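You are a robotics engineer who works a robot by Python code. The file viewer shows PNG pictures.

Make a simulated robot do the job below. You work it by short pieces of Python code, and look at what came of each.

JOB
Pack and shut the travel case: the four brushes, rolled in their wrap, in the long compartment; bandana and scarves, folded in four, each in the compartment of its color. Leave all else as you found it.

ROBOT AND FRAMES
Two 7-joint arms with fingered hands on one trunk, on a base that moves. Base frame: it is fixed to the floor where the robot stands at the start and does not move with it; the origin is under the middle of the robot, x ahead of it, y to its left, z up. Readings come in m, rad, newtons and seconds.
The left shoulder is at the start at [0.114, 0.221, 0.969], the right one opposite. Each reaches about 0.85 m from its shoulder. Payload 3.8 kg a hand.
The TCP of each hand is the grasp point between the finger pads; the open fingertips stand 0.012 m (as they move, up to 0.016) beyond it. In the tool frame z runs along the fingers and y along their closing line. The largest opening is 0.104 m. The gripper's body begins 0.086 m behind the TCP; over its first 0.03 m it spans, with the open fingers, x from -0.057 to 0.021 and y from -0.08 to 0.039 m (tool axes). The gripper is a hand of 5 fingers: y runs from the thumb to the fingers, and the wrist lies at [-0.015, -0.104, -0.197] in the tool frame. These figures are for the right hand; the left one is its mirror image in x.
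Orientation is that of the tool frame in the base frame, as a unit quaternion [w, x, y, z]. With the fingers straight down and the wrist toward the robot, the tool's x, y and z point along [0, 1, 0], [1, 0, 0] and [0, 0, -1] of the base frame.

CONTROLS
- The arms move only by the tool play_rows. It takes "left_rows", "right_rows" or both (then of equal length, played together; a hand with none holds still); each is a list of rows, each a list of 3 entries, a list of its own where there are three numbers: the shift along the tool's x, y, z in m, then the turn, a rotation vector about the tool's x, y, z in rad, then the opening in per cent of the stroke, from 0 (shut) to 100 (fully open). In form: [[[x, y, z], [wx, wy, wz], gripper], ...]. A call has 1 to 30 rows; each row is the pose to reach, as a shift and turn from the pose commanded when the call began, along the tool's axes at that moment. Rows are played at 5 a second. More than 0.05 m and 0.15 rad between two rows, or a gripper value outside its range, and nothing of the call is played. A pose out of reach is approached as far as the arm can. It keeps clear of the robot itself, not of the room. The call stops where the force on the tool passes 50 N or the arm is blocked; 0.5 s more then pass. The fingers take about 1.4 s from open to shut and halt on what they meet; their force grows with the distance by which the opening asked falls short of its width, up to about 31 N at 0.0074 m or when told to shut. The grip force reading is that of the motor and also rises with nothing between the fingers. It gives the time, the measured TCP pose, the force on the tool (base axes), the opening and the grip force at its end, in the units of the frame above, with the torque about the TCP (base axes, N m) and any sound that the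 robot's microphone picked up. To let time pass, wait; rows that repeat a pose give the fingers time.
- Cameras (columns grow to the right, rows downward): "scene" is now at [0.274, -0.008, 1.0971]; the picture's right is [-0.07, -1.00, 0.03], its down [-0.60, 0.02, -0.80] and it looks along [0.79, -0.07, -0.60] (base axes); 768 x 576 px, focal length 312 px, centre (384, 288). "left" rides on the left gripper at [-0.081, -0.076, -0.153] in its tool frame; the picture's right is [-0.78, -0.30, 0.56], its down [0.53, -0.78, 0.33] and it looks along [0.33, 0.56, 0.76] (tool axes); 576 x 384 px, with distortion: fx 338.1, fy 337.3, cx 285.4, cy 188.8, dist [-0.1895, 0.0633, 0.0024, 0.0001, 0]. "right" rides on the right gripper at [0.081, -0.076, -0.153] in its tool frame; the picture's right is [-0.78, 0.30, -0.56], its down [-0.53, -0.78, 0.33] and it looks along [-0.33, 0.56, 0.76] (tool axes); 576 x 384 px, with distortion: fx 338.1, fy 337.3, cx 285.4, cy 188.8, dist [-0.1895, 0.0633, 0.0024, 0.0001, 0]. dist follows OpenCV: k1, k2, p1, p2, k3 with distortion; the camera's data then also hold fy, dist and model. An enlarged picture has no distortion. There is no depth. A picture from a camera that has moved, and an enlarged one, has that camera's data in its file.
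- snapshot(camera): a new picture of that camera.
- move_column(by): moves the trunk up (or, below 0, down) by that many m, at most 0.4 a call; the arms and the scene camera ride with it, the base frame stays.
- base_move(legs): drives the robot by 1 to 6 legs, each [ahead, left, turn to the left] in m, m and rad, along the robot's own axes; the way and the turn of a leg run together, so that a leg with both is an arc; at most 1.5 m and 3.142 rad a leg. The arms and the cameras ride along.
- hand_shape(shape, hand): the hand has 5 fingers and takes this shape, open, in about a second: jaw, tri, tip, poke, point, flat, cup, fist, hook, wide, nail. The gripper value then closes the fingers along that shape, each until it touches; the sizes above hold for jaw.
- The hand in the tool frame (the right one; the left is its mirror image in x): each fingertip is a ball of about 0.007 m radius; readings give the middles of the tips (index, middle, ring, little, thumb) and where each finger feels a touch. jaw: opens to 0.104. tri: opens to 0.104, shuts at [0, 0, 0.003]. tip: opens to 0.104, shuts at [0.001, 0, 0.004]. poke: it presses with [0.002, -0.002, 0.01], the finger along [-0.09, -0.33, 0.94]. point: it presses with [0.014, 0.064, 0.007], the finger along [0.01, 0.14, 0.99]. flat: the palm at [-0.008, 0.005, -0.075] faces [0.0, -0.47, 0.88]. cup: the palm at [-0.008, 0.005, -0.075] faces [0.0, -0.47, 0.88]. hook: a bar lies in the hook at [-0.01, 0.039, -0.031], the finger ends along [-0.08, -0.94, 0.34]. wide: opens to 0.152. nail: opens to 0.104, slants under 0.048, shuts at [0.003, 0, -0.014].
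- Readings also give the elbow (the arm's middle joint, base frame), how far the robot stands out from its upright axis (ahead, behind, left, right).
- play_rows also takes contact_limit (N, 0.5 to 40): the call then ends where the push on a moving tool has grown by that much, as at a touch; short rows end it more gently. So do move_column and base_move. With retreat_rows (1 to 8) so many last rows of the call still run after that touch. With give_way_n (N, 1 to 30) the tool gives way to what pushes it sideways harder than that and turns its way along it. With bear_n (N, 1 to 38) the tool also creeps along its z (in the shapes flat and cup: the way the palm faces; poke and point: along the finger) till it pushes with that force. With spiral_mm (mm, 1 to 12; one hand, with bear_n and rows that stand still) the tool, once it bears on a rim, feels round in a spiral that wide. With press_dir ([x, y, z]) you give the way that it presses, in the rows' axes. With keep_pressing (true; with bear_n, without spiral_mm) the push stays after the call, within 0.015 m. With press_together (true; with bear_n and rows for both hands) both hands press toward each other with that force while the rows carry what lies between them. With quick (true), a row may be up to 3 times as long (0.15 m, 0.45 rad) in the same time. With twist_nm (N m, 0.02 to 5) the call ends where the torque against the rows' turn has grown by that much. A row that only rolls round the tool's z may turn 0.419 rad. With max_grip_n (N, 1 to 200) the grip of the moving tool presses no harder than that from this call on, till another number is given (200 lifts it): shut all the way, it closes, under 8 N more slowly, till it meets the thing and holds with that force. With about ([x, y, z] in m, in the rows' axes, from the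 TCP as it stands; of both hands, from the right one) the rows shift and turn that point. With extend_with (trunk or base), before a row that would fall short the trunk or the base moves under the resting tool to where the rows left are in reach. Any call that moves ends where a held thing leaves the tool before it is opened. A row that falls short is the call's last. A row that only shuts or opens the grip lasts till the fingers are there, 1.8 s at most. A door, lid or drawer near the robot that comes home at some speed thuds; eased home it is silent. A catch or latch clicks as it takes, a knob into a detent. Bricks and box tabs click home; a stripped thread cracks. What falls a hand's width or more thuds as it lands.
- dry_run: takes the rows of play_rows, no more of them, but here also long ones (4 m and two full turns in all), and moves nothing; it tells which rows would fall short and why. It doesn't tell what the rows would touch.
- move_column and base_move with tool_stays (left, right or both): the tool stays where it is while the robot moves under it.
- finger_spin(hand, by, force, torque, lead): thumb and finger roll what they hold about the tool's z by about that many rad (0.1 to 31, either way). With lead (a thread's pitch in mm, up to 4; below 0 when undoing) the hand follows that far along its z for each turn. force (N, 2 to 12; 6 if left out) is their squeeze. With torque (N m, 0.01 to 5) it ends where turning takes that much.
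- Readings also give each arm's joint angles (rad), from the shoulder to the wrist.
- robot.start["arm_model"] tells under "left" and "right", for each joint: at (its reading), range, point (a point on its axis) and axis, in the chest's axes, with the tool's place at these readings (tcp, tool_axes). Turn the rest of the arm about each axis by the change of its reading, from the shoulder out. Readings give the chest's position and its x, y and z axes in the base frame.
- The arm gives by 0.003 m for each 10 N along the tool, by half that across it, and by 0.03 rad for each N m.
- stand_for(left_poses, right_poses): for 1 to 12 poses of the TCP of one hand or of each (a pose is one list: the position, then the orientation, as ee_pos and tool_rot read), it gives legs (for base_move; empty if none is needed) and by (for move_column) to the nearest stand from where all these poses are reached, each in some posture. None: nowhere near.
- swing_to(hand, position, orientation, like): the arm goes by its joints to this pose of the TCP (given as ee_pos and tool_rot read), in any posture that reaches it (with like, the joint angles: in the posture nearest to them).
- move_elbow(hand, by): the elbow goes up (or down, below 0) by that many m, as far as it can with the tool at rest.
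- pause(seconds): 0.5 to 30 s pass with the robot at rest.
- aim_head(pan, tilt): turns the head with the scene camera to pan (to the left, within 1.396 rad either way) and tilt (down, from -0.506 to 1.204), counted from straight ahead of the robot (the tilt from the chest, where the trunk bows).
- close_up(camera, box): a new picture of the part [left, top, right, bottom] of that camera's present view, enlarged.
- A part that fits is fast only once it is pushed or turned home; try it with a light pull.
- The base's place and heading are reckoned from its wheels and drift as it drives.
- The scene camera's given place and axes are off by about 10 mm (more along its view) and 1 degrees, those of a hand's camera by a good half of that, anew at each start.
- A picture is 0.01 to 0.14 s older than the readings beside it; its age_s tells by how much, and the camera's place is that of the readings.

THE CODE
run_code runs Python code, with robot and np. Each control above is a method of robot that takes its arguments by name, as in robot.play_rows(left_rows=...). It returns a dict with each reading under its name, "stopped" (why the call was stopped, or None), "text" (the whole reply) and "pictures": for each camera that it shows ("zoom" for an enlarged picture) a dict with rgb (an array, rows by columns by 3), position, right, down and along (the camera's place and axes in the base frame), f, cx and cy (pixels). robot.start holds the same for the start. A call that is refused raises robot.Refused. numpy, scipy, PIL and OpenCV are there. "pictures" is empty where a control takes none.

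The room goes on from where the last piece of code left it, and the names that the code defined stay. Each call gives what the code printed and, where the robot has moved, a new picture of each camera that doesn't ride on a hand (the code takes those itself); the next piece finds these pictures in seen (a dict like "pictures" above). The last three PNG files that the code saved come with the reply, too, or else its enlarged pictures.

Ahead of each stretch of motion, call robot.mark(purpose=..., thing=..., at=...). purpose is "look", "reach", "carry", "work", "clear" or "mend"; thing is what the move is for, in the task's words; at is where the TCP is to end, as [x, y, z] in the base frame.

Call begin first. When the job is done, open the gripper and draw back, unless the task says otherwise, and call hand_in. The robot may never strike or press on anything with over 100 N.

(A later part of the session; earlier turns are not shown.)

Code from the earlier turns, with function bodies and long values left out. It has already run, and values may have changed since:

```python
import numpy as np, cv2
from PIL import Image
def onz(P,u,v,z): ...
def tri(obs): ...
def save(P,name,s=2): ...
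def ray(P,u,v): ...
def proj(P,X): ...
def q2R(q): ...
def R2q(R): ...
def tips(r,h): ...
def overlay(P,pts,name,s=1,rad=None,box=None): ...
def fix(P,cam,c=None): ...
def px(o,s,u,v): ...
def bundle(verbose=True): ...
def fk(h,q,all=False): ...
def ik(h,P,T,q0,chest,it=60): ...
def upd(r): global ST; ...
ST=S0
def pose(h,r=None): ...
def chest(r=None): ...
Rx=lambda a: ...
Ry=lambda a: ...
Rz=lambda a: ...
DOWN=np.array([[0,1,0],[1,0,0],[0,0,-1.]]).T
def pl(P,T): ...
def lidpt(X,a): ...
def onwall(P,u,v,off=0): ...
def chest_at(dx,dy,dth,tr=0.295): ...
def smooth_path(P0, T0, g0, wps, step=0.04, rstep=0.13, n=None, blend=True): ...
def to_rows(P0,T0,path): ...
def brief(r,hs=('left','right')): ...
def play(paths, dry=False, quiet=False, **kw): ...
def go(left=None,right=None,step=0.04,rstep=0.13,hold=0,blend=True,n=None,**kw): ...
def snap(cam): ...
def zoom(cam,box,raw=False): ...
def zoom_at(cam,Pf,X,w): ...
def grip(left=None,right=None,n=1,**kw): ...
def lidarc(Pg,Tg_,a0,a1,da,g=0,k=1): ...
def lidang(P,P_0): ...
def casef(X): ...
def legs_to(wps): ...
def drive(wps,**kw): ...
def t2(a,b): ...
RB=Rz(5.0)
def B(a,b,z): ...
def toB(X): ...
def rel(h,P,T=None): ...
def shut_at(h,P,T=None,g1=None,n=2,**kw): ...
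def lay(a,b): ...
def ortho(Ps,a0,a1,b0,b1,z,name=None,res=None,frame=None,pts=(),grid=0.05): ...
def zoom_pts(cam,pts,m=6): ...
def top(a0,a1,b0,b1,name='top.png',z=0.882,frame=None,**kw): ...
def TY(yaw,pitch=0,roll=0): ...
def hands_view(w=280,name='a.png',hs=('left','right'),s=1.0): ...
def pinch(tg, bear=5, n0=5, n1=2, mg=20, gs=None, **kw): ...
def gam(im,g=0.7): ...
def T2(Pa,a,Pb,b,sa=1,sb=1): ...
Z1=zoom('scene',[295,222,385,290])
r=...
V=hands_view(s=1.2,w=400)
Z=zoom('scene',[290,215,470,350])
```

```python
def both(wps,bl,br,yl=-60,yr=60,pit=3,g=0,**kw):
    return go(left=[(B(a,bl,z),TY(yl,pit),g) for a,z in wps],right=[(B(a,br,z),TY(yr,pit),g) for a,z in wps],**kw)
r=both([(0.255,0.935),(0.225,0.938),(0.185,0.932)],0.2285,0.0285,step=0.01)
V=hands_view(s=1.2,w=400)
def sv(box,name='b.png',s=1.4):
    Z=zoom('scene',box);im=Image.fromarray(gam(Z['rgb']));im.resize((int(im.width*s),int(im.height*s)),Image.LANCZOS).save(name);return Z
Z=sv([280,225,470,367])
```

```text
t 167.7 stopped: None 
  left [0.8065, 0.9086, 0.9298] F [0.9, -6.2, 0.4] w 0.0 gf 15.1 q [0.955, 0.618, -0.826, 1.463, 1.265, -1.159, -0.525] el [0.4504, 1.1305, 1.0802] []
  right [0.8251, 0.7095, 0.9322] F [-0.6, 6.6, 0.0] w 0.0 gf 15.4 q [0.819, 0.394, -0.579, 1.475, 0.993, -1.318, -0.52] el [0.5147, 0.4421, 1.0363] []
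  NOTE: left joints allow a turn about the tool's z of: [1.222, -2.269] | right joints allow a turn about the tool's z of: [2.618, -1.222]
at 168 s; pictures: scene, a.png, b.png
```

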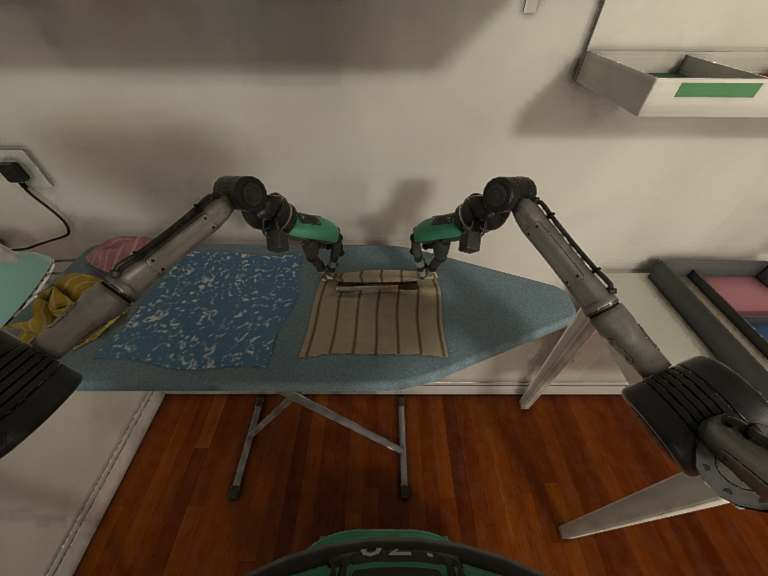

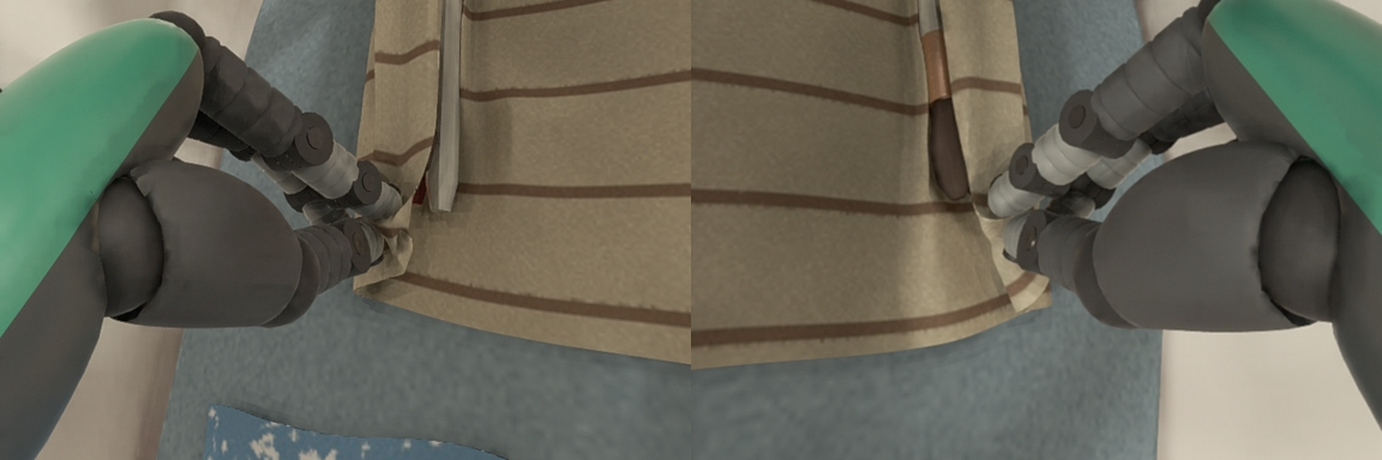

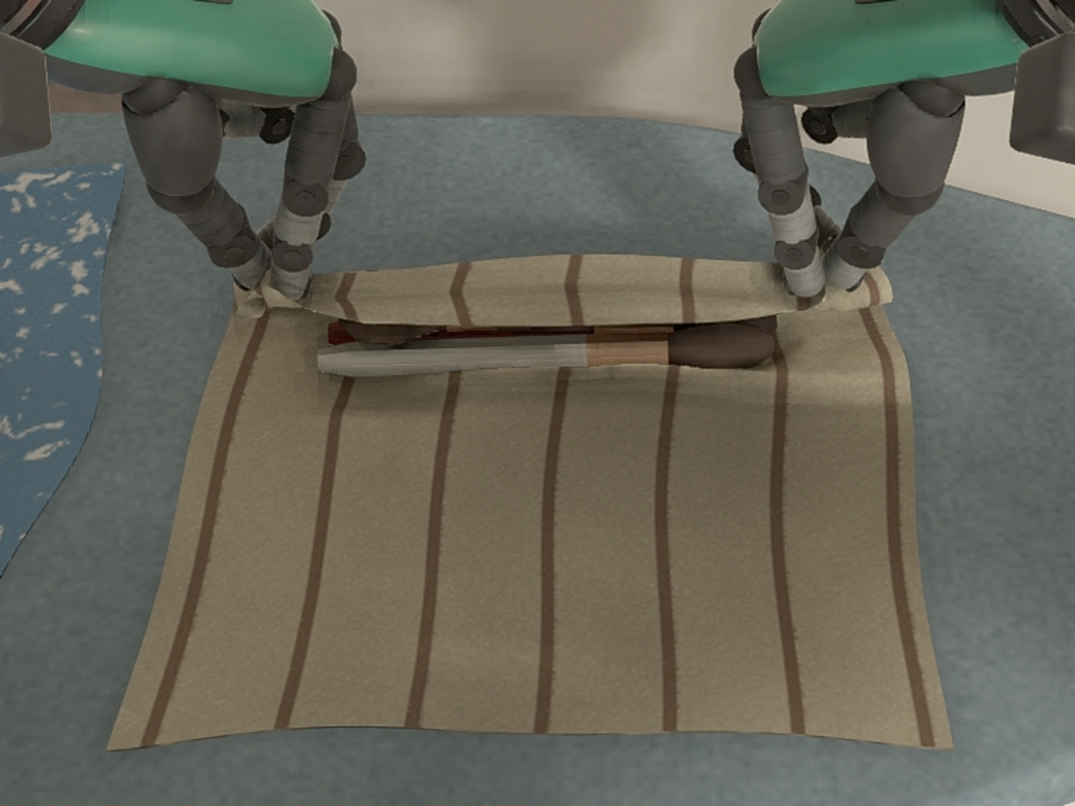

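```python
r=both([(0.155,0.924),(0.135,0.910),(0.130,0.900)],0.227,0.030,step=0.009)
V=hands_view(s=1.2,w=400)
Z=sv([280,225,470,367])
```

```text
t 170.5 stopped: None 
  left [0.7526, 0.9058, 0.9026] F [0.2, -5.3, 0.3] w 0.0 gf 15.0 q [0.817, 0.756, -0.841, 1.696, 1.236, -1.075, -0.424] el [0.4111, 1.1599, 1.0671] []
  right [0.7694, 0.7073, 0.9018] F [0.1, 5.0, 0.5] w 0.0 gf 14.6 q [0.635, 0.482, -0.578, 1.702, 0.956, -1.276, -0.442] el [0.4763, 0.4162, 1.0121] []
  NOTE: left joints allow a turn about the tool's z of: [2.618, -2.094] | right joints allow a turn about the tool's z of: [2.269, -2.618]
at 171 s; pictures: scene, a.png, b.png
```

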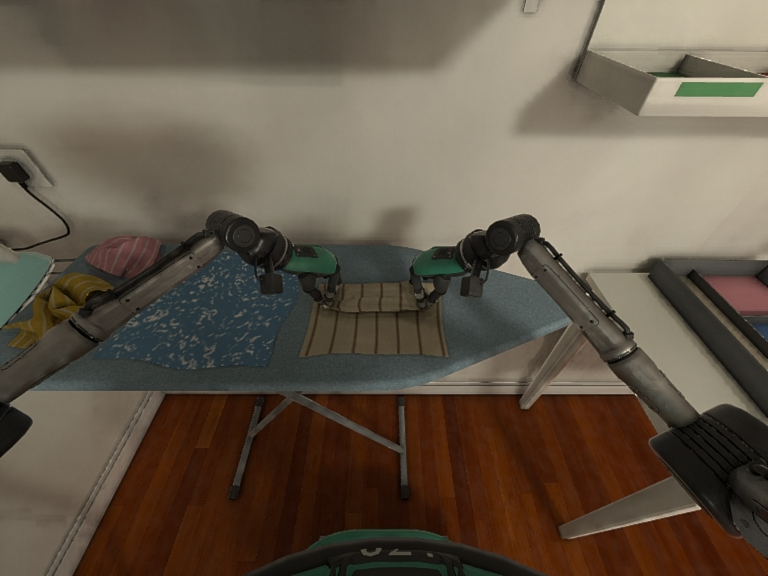

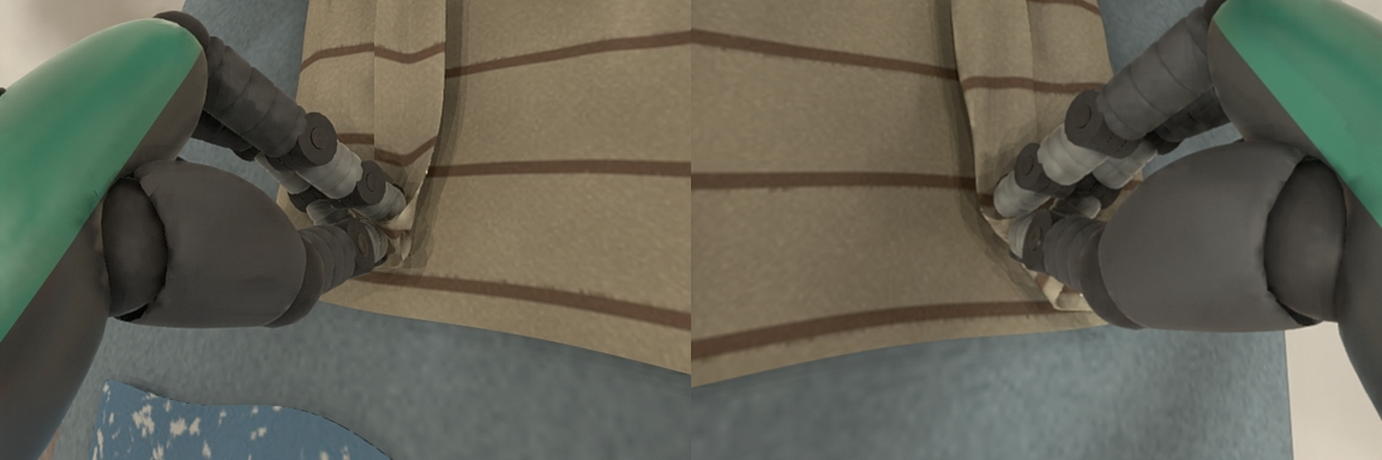

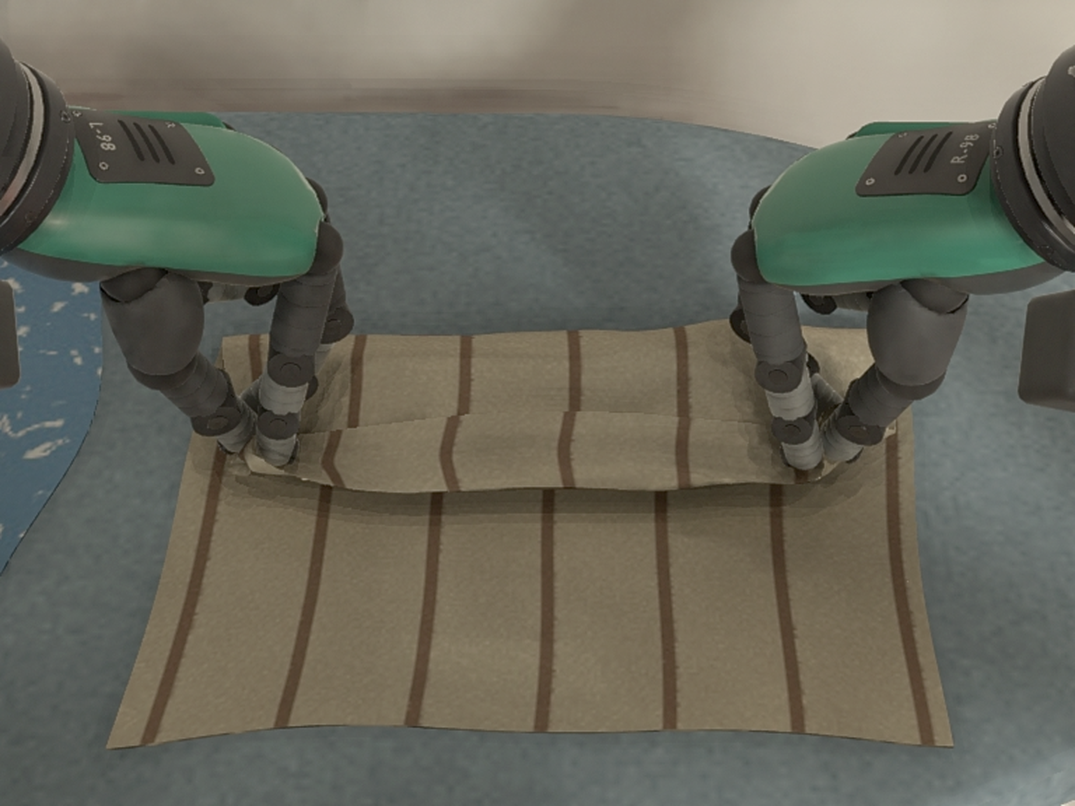

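```python
r=both([(0.134,0.8975),(0.148,0.897)],0.2265,0.0305,step=0.005)
V=hands_view(s=1.2,w=400)
Z=sv([280,225,470,367])
Z=top(-0.03,0.27,-0.03,0.29,z=0.89)
```

```text
t 172.2 stopped: None 
  left [0.7703, 0.905, 0.8955] F [-1.4, -3.5, 1.7] w 0.0 gf 15.1 q [0.84, 0.705, -0.848, 1.607, 1.244, -1.068, -0.483] el [0.4175, 1.1489, 1.0606] []
  right [0.7877, 0.708, 0.8966] F [-1.3, 2.8, 1.3] w 0.0 gf 14.7 q [0.679, 0.449, -0.586, 1.606, 0.963, -1.262, -0.487] el [0.4839, 0.4244, 1.0133] []
  NOTE: left joints allow a turn about the tool's z of: [2.443, -2.618] | right joints allow a turn about the tool's z of: [2.443, -1.745]
at 172 s; pictures: scene, a.png, b.png, top.png
```

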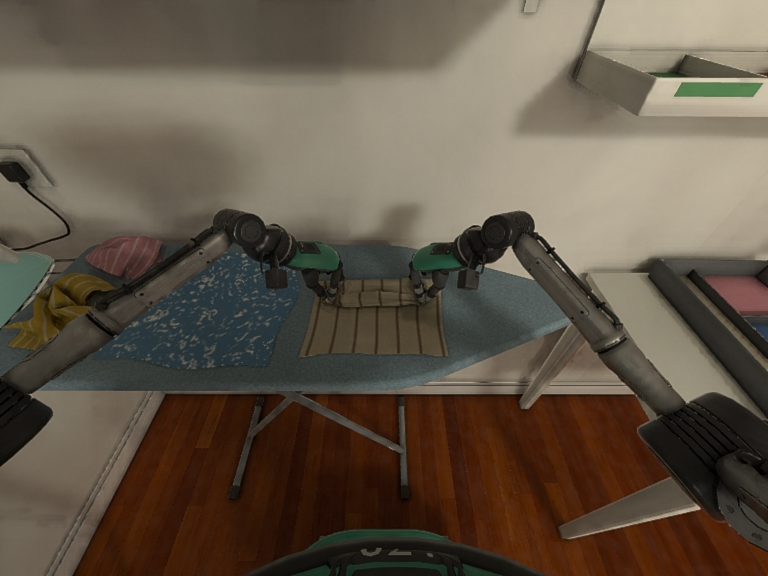

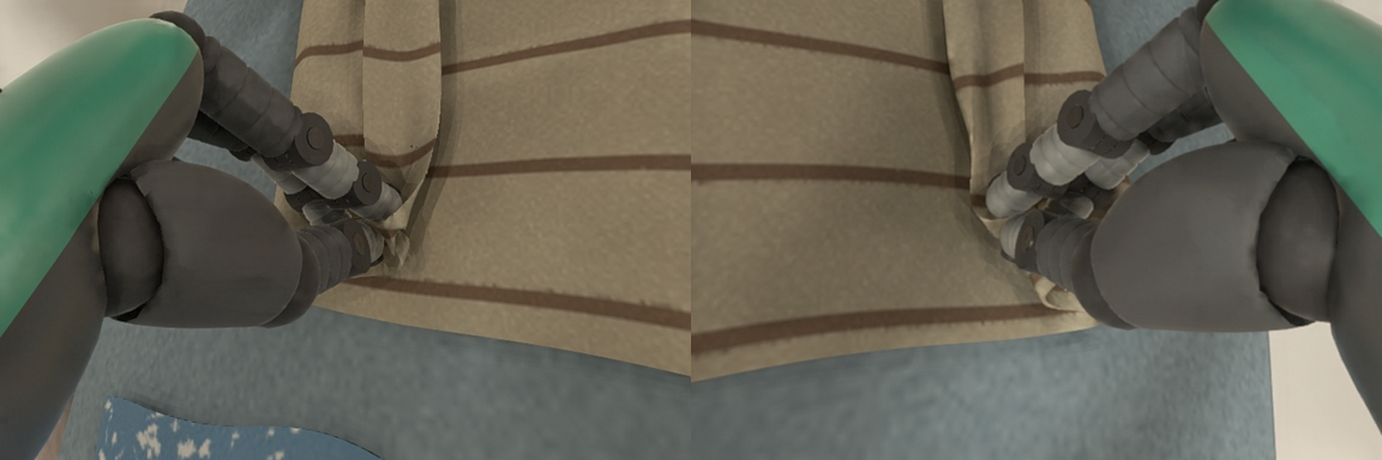

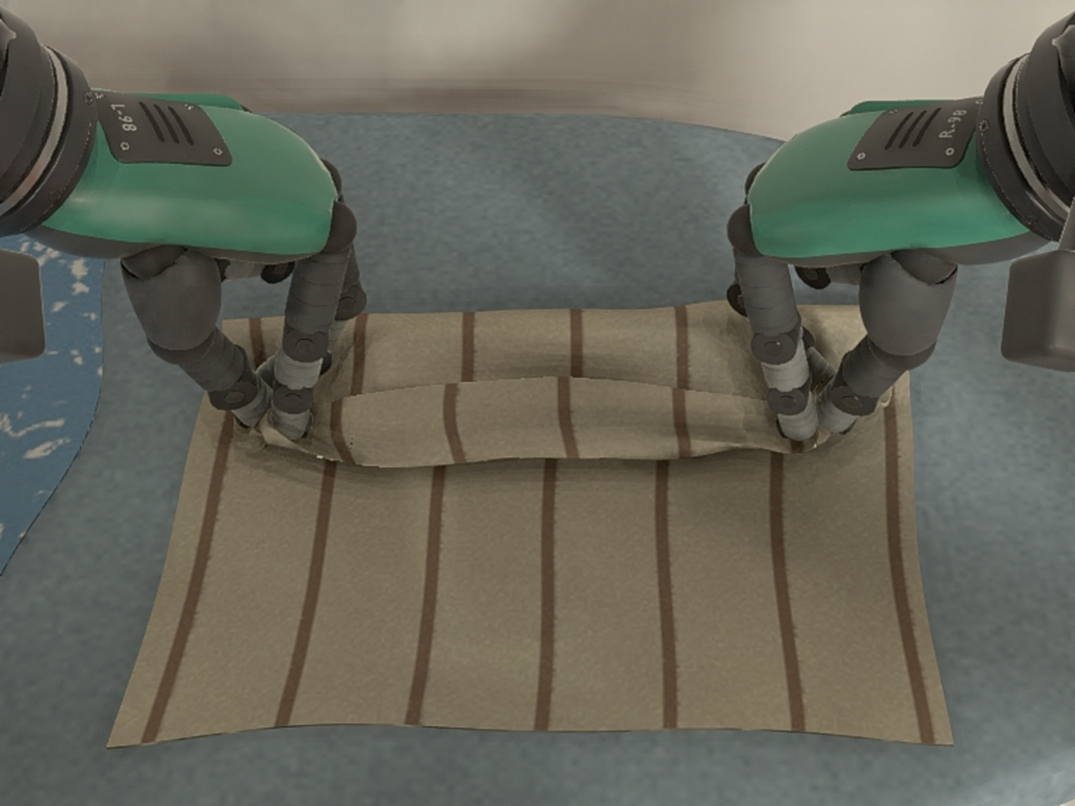

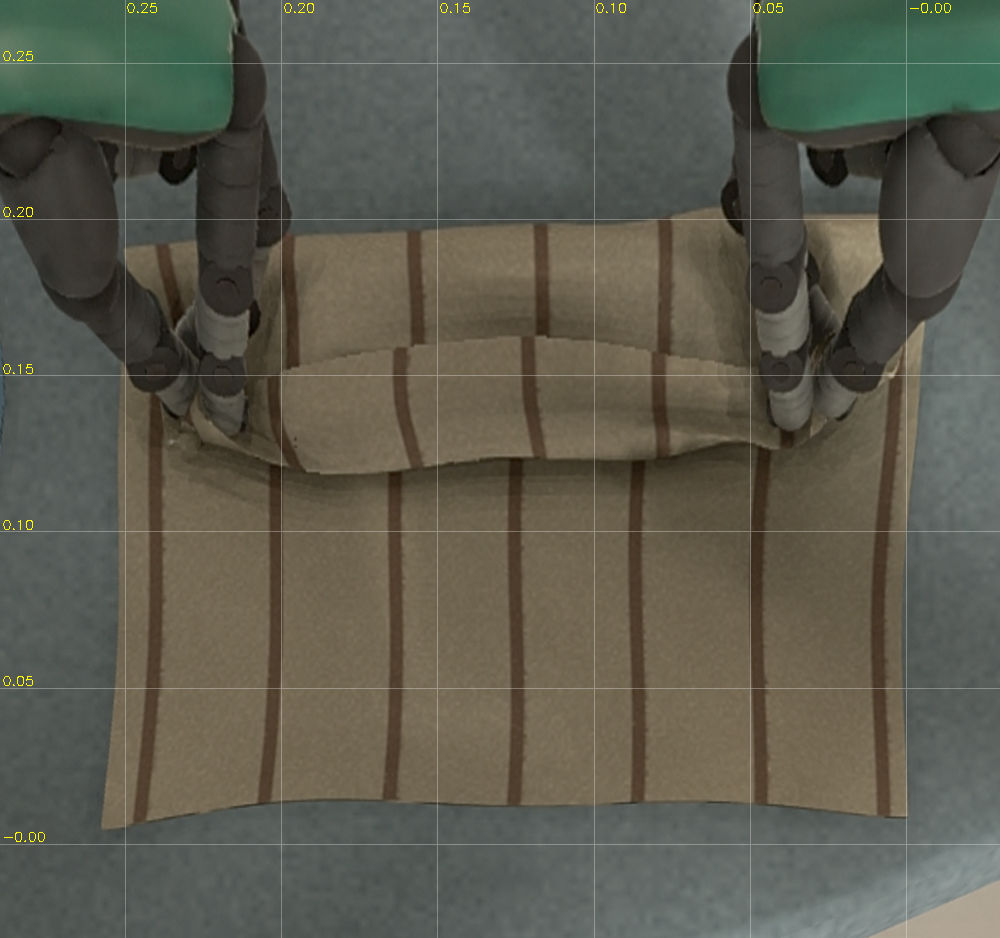

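```python
Zs=sv([300,262,450,337],s=1.5,name='b.png')
Zl=zoom('left',[180,60,400,260]);Zr=zoom('right',[176,60,396,260])
Image.fromarray(gam(np.hstack([Zl['rgb'],Zr['rgb']]))).resize((int(2*Zl['rgb'].shape[1]*1.6),int(Zl['rgb'].shape[0]*1.6)),Image.LANCZOS).save('a.png')
print(Zl['rgb'].shape,Zs['rgb'].shape)
```

```text
(384, 576, 3) (576, 768, 3)
at 172 s; pictures: b.png, a.png
```

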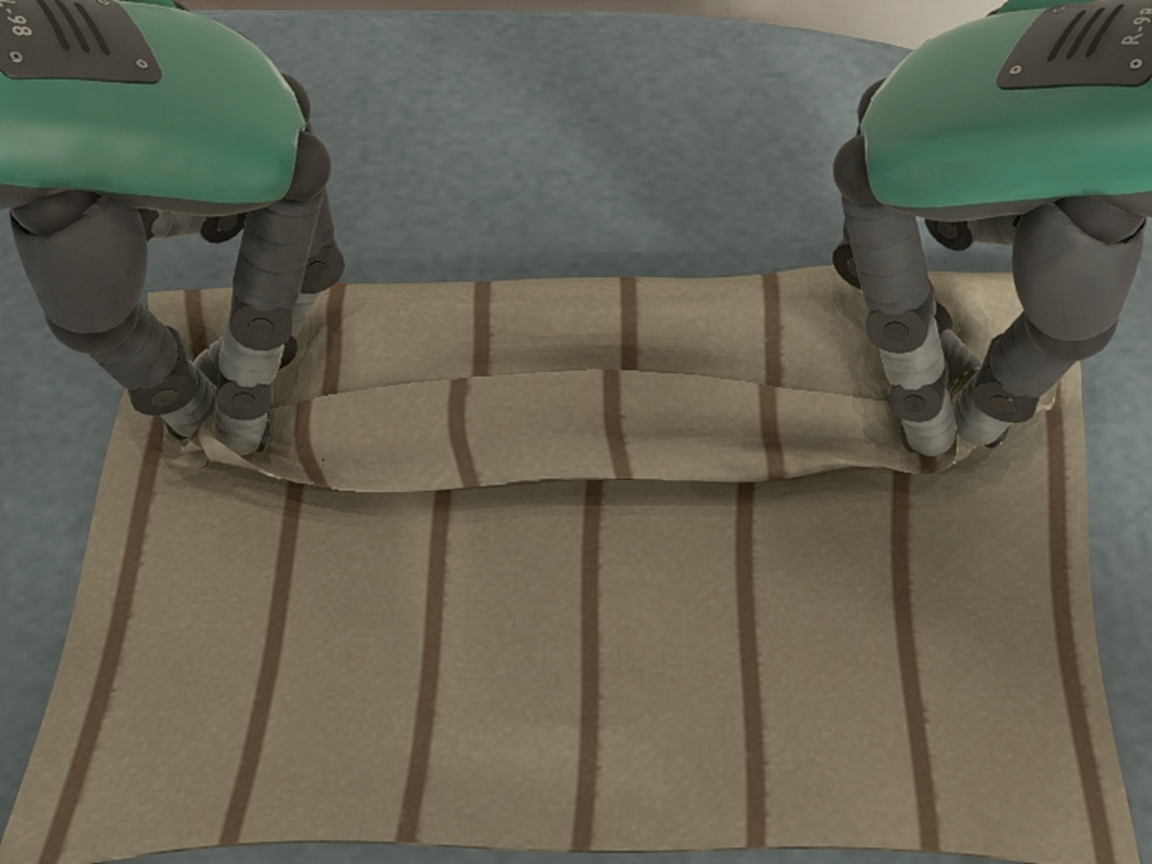

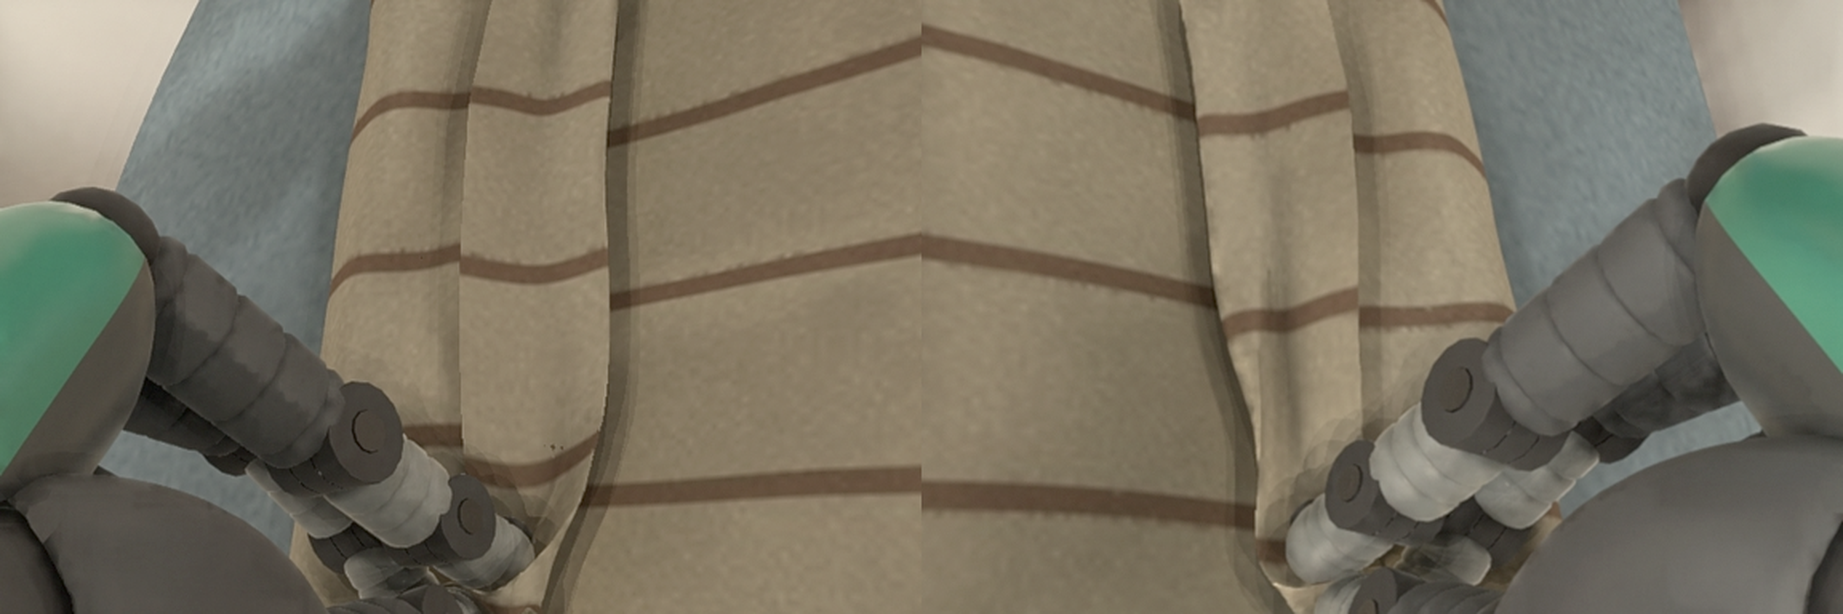

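```python
def T3(s,l,r_):
    X,e=tri([(Zs,s[0]/1.5,s[1]/1.5),(Zl,l[0]/1.6,l[1]/1.6),(Zr,(r_[0]-921.5)/1.6,r_[1]/1.6)]);return toB(X),[np.round(x) for x in e]
print('fold',T3((623,479),(611,90),(1199,124)))
print('edge',T3((611,370),(471,96),(1349,99)))
print('rear',T3((629,279),(356,132),(1483,168)))
# profile of the middle stripe: scene rays cut with left-camera curve
def curve_hit(Pa,uv,Pb,poly):
    o,d=ray(Pa,*uv);best=None;poly=np.array(poly,float)
    t=np.linspace(0,1,20)[:,None];dense=np.vstack([poly[i]*(1-t)+poly[i+1]*t for i in range(len(poly)-1)])
    for z in np.arange(.875,.93,.0005):
        X=o+d*(z-o[2])/d[2];e=np.linalg.norm(dense-proj(Pb,X),axis=1).min()
        if best is None or e<best[0]:best=(e,X)
    return toB(best[1]),round(best[0],1)
for v in(285,300,320,340,360): print(curve_hit(Zs,(629/1.5,v/1.5),Zl,np.array([(356,132),(372,110),(395,100),(430,99),(470,101)])/1.6))
for uv in((612,390),(615,420),(619,450)): print(curve_hit(Zs,(uv[0]/1.5,uv[1]/1.5),Zl,np.array([(471,96),(510,101),(545,107),(580,100),(611,90)])/1.6))
```

```text
fold (array([0.1263, 0.117 , 0.8866]), [array([ 1., -0.]), array([-3.,  1.]), array([-4., -1.])])
edge (array([0.1506, 0.1202, 0.902 ]), [array([2., 0.]), array([-3.,  1.]), array([-3., -1.])])
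rear (array([0.1872, 0.1159, 0.8995]), [array([1., 0.]), array([-3.,  0.]), array([-2., -0.])])
(array([0.1842, 0.1165, 0.9005]), np.float64(0.4))
(array([0.1743, 0.1164, 0.9045]), np.float64(0.2))
(array([0.1672, 0.1163, 0.904 ]), np.float64(0.7))
(array([0.1622, 0.1162, 0.9015]), np.float64(0.4))
(array([0.1577, 0.1162, 0.8985]), np.float64(0.4))
(array([0.1458, 0.1205, 0.8995]), np.float64(0.4))
(array([0.1407, 0.1197, 0.8935]), np.float64(0.4))
(array([0.1342, 0.1185, 0.889 ]), np.float64(0.4))
at 172 s; pictures: none, as the robot has not moved
```

```python
def TG_(h,pitch,roll=20): return RB@Ry(-pitch)@Rx(roll if h=='left' else -roll).T@DOWN
print(TG_('left',0)[:,2],TG_('right',0)[:,2])
robot.mark(purpose='clear',thing='corners of the wrap',at=list(B(0.15,0.04,0.94)))
r=grip(left=14,right=14)
wl=[(B(0.148,0.229,0.925),TY(-60,3),16),(B(0.155,0.20,0.95),TG_('left',-10),55)]
wr=[(B(0.148,0.028,0.925),TY(60,3),16),(B(0.155,0.055,0.95),TG_('right',-10),55)]
r=go(left=wl,right=wr,dry=True)
```

```text
[ 0.0298 -0.3407 -0.9397] [-0.0298  0.3407 -0.9397]
t 173.6 stopped: None 
  left [0.7715, 0.9073, 0.8955] F [0.2, 0.5, 1.1] w 0.0167 gf 8.7 q [0.84, 0.709, -0.848, 1.607, 1.243, -1.068, -0.485] el [0.4175, 1.1489, 1.0606] []
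  right [0.7889, 0.7062, 0.8962] F [0.4, -0.7, 0.7] w 0.0184 gf 0.1 q [0.682, 0.449, -0.585, 1.6, 0.969, -1.267, -0.489] el [0.4847, 0.4251, 1.014] []
  NOTE: left joints allow a turn about the tool's z of: [2.443, -2.618] | right joints allow a turn about the tool's z of: [2.443, -1.745]
every row is in reach
left fingertips at the last pose, as now bent (base frame): [[0.795, 0.87, 0.948], [0.788, 0.886, 0.944], [0.777, 0.921, 0.997], [0.775, 0.933, 0.999], [0.776, 0.876, 0.952]]
right fingertips at the last pose, as now bent (base frame): [[0.807, 0.746, 0.946], [0.809, 0.731, 0.939], [0.797, 0.693, 0.993], [0.797, 0.68, 0.996], [0.777, 0.735, 0.949]]
at 174 s; pictures: scene
```

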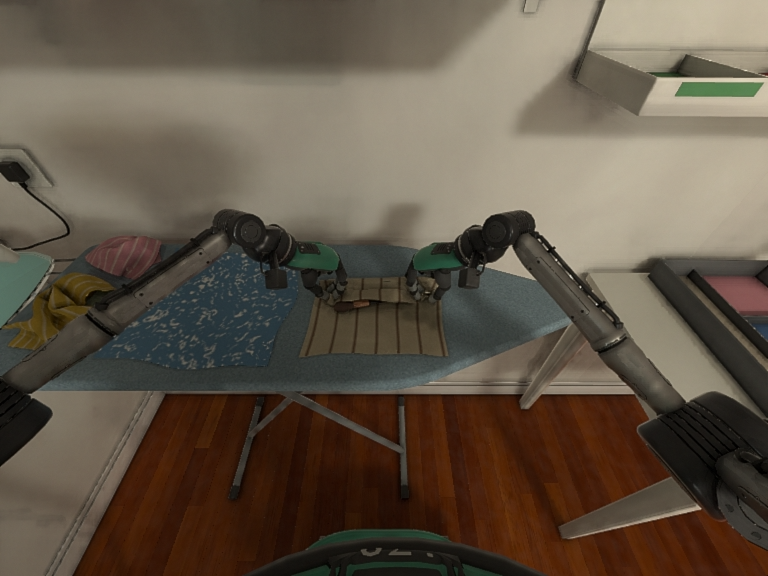

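```python
Zs=sv([300,262,450,337],s=1.5,name='b.png')
V=hands_view(s=1.3,w=360)
print(ST['left_fingertips'],ST['right_fingertips'])
```

```text
[[-0.0079, 0.0194, 0.0036], [0.0085, 0.0152, 0.0029], [0.0253, -0.0063, -0.0559], [0.0362, -0.0082, -0.0617], [0.0004, -0.0149, 0.0026]] [[0.0092, 0.017, 0.0038], [-0.008, 0.0183, 0.0044], [-0.0249, -0.0067, -0.0546], [-0.0374, -0.0068, -0.0637], [-0.0005, -0.0153, 0.0032]]
at 174 s; pictures: b.png, a.png
```

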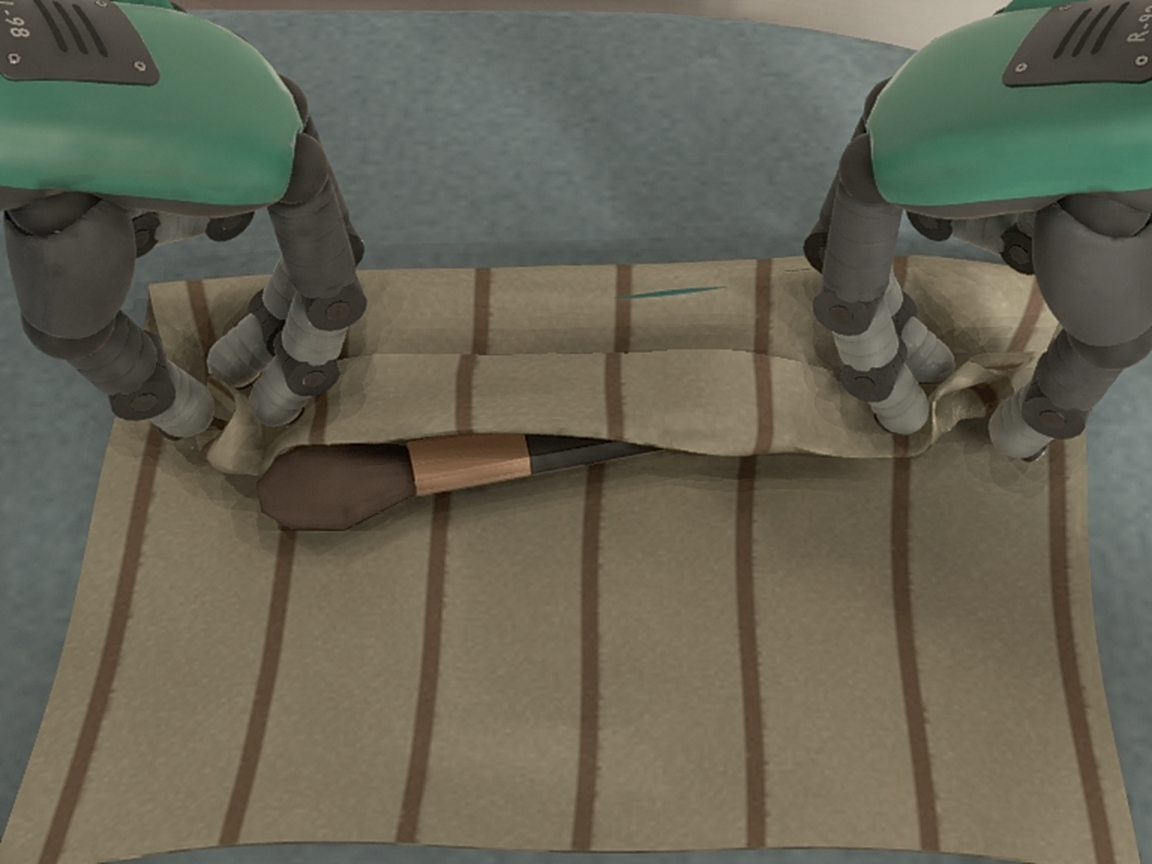

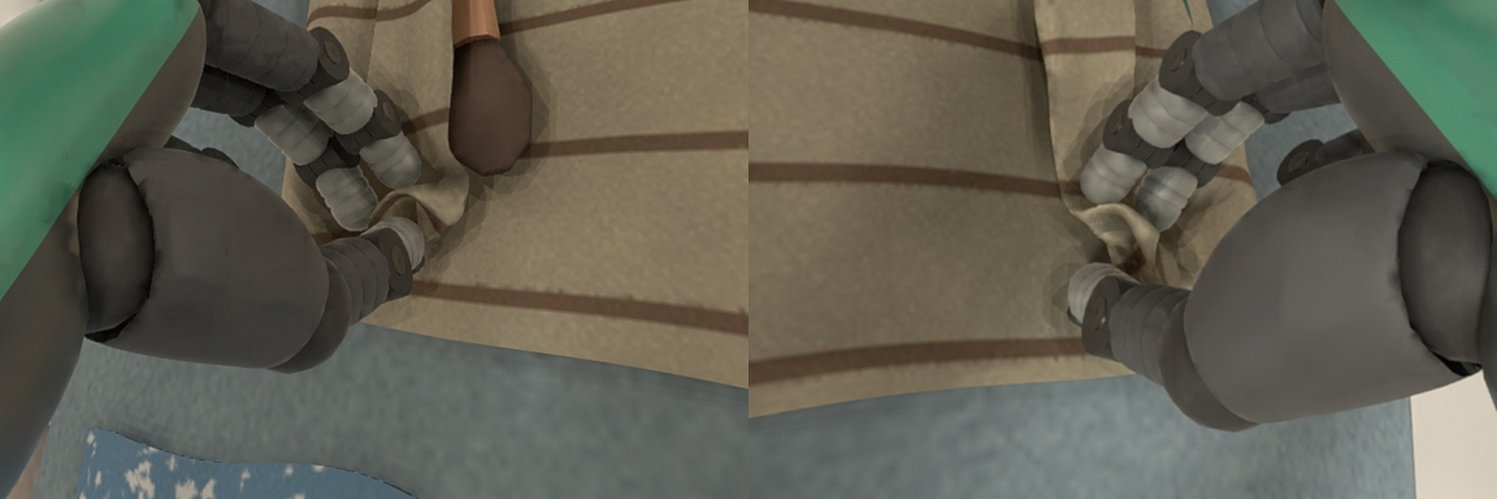

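```python
robot.mark(purpose='mend',thing='wrap (draw the flap over the black brush)',at=list(B(0.095,0.03,0.90)))
r=grip(left=0,right=0,n=2,max_grip_n=15)
r=both([(0.146,0.915),(0.13,0.923)],0.2245,0.0315,step=0.008)
Zs=sv([300,262,450,352],s=1.4,name='b.png')
V=hands_view(s=1.2,w=360)
```

```text
t 175.8 stopped: None 
  left [0.7715, 0.9069, 0.8954] F [-0.5, 0.0, -0.4] w 0.0064 gf 15.0 q [0.84, 0.707, -0.848, 1.607, 1.241, -1.068, -0.485] el [0.4175, 1.1489, 1.0606] []
  right [0.789, 0.7064, 0.8962] F [-1.1, 0.4, 0.3] w 0.0 gf 15.3 q [0.682, 0.447, -0.585, 1.599, 0.969, -1.267, -0.489] el [0.4847, 0.4251, 1.014] []
  NOTE: left joints allow a turn about the tool's z of: [2.443, -2.618] | right joints allow a turn about the tool's z of: [2.443, -1.745]
t 177.9 stopped: None 
  left [0.7533, 0.9022, 0.9239] F [0.4, 0.9, -0.4] w 0.0064 gf 15.5 q [0.846, 0.752, -0.829, 1.721, 1.236, -1.119, -0.389] el [0.4121, 1.1601, 1.0698] []
  right [0.7703, 0.7095, 0.9218] F [-0.1, -0.9, -0.2] w 0.0 gf 15.1 q [0.668, 0.478, -0.571, 1.723, 0.963, -1.321, -0.412] el [0.4814, 0.4172, 1.017] []
  NOTE: left joints allow a turn about the tool's z of: [2.618, -1.92] | right joints allow a turn about the tool's z of: [2.269, -2.618]
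at 178 s; pictures: scene, b.png, a.png
```

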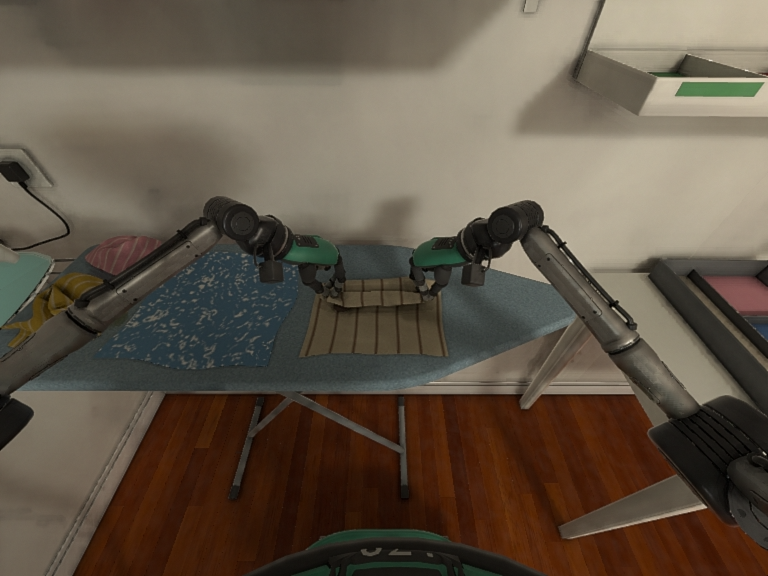

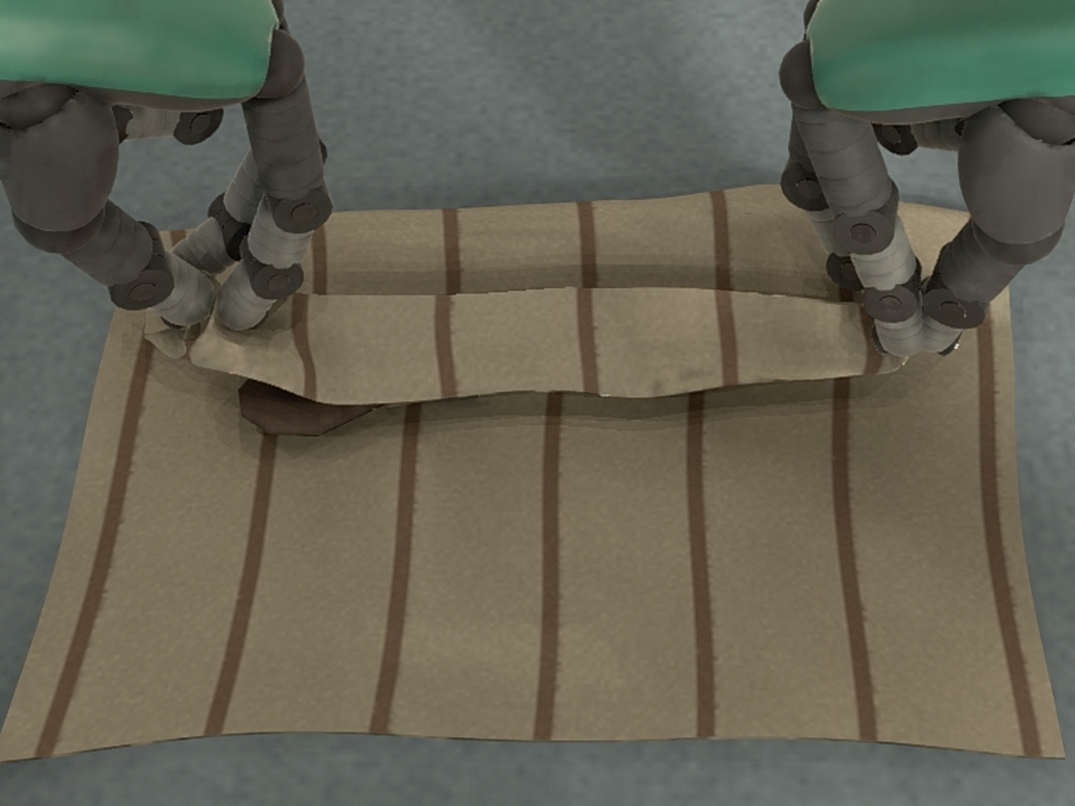

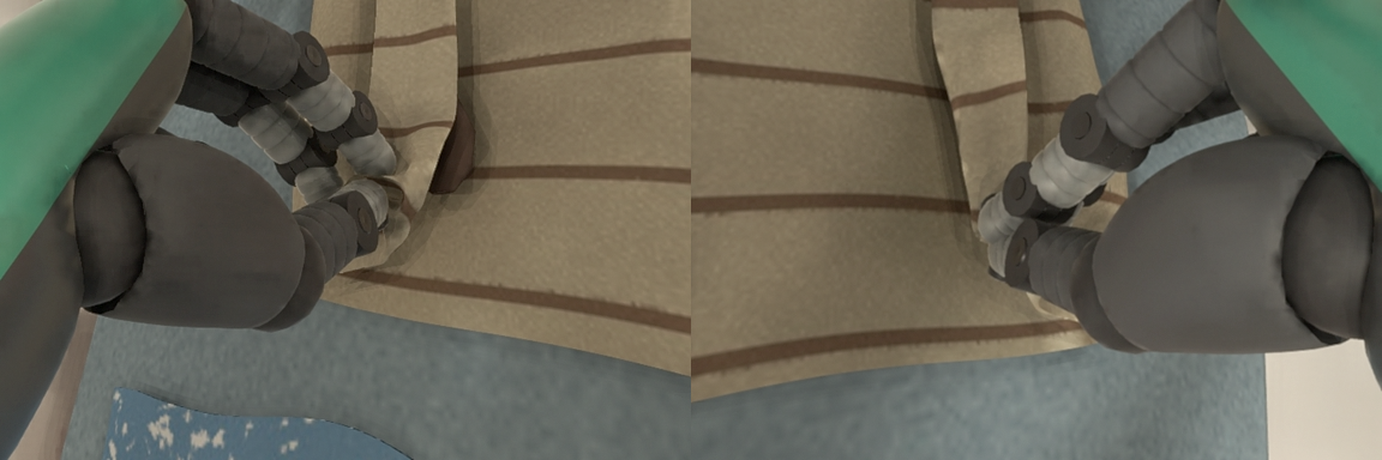

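```python
r=both([(0.108,0.917),(0.096,0.905),(0.096,0.900)],0.226,0.030,step=0.008)
Zs=sv([295,265,455,365],s=1.4,name='b.png')
V=hands_view(s=1.2,w=360)
Z=top(-0.03,0.27,-0.03,0.29,z=0.89)
```

```text
t 179.5 stopped: None 
  left [0.718, 0.8982, 0.9014] F [0.2, -0.5, -0.6] w 0.0064 gf 15.0 q [0.742, 0.827, -0.831, 1.847, 1.196, -1.056, -0.34] el [0.3884, 1.1742, 1.0678] []
  right [0.7369, 0.7039, 0.8999] F [0.1, -0.3, 0.9] w 0.0 gf 14.9 q [0.552, 0.538, -0.569, 1.845, 0.937, -1.279, -0.377] el [0.4539, 0.3965, 1.0019] []
  NOTE: left joints allow a turn about the tool's z of: [2.793, -1.92] | right joints allow a turn about the tool's z of: [2.094, -2.793]
at 181 s; pictures: scene, b.png, a.png, top.png
```

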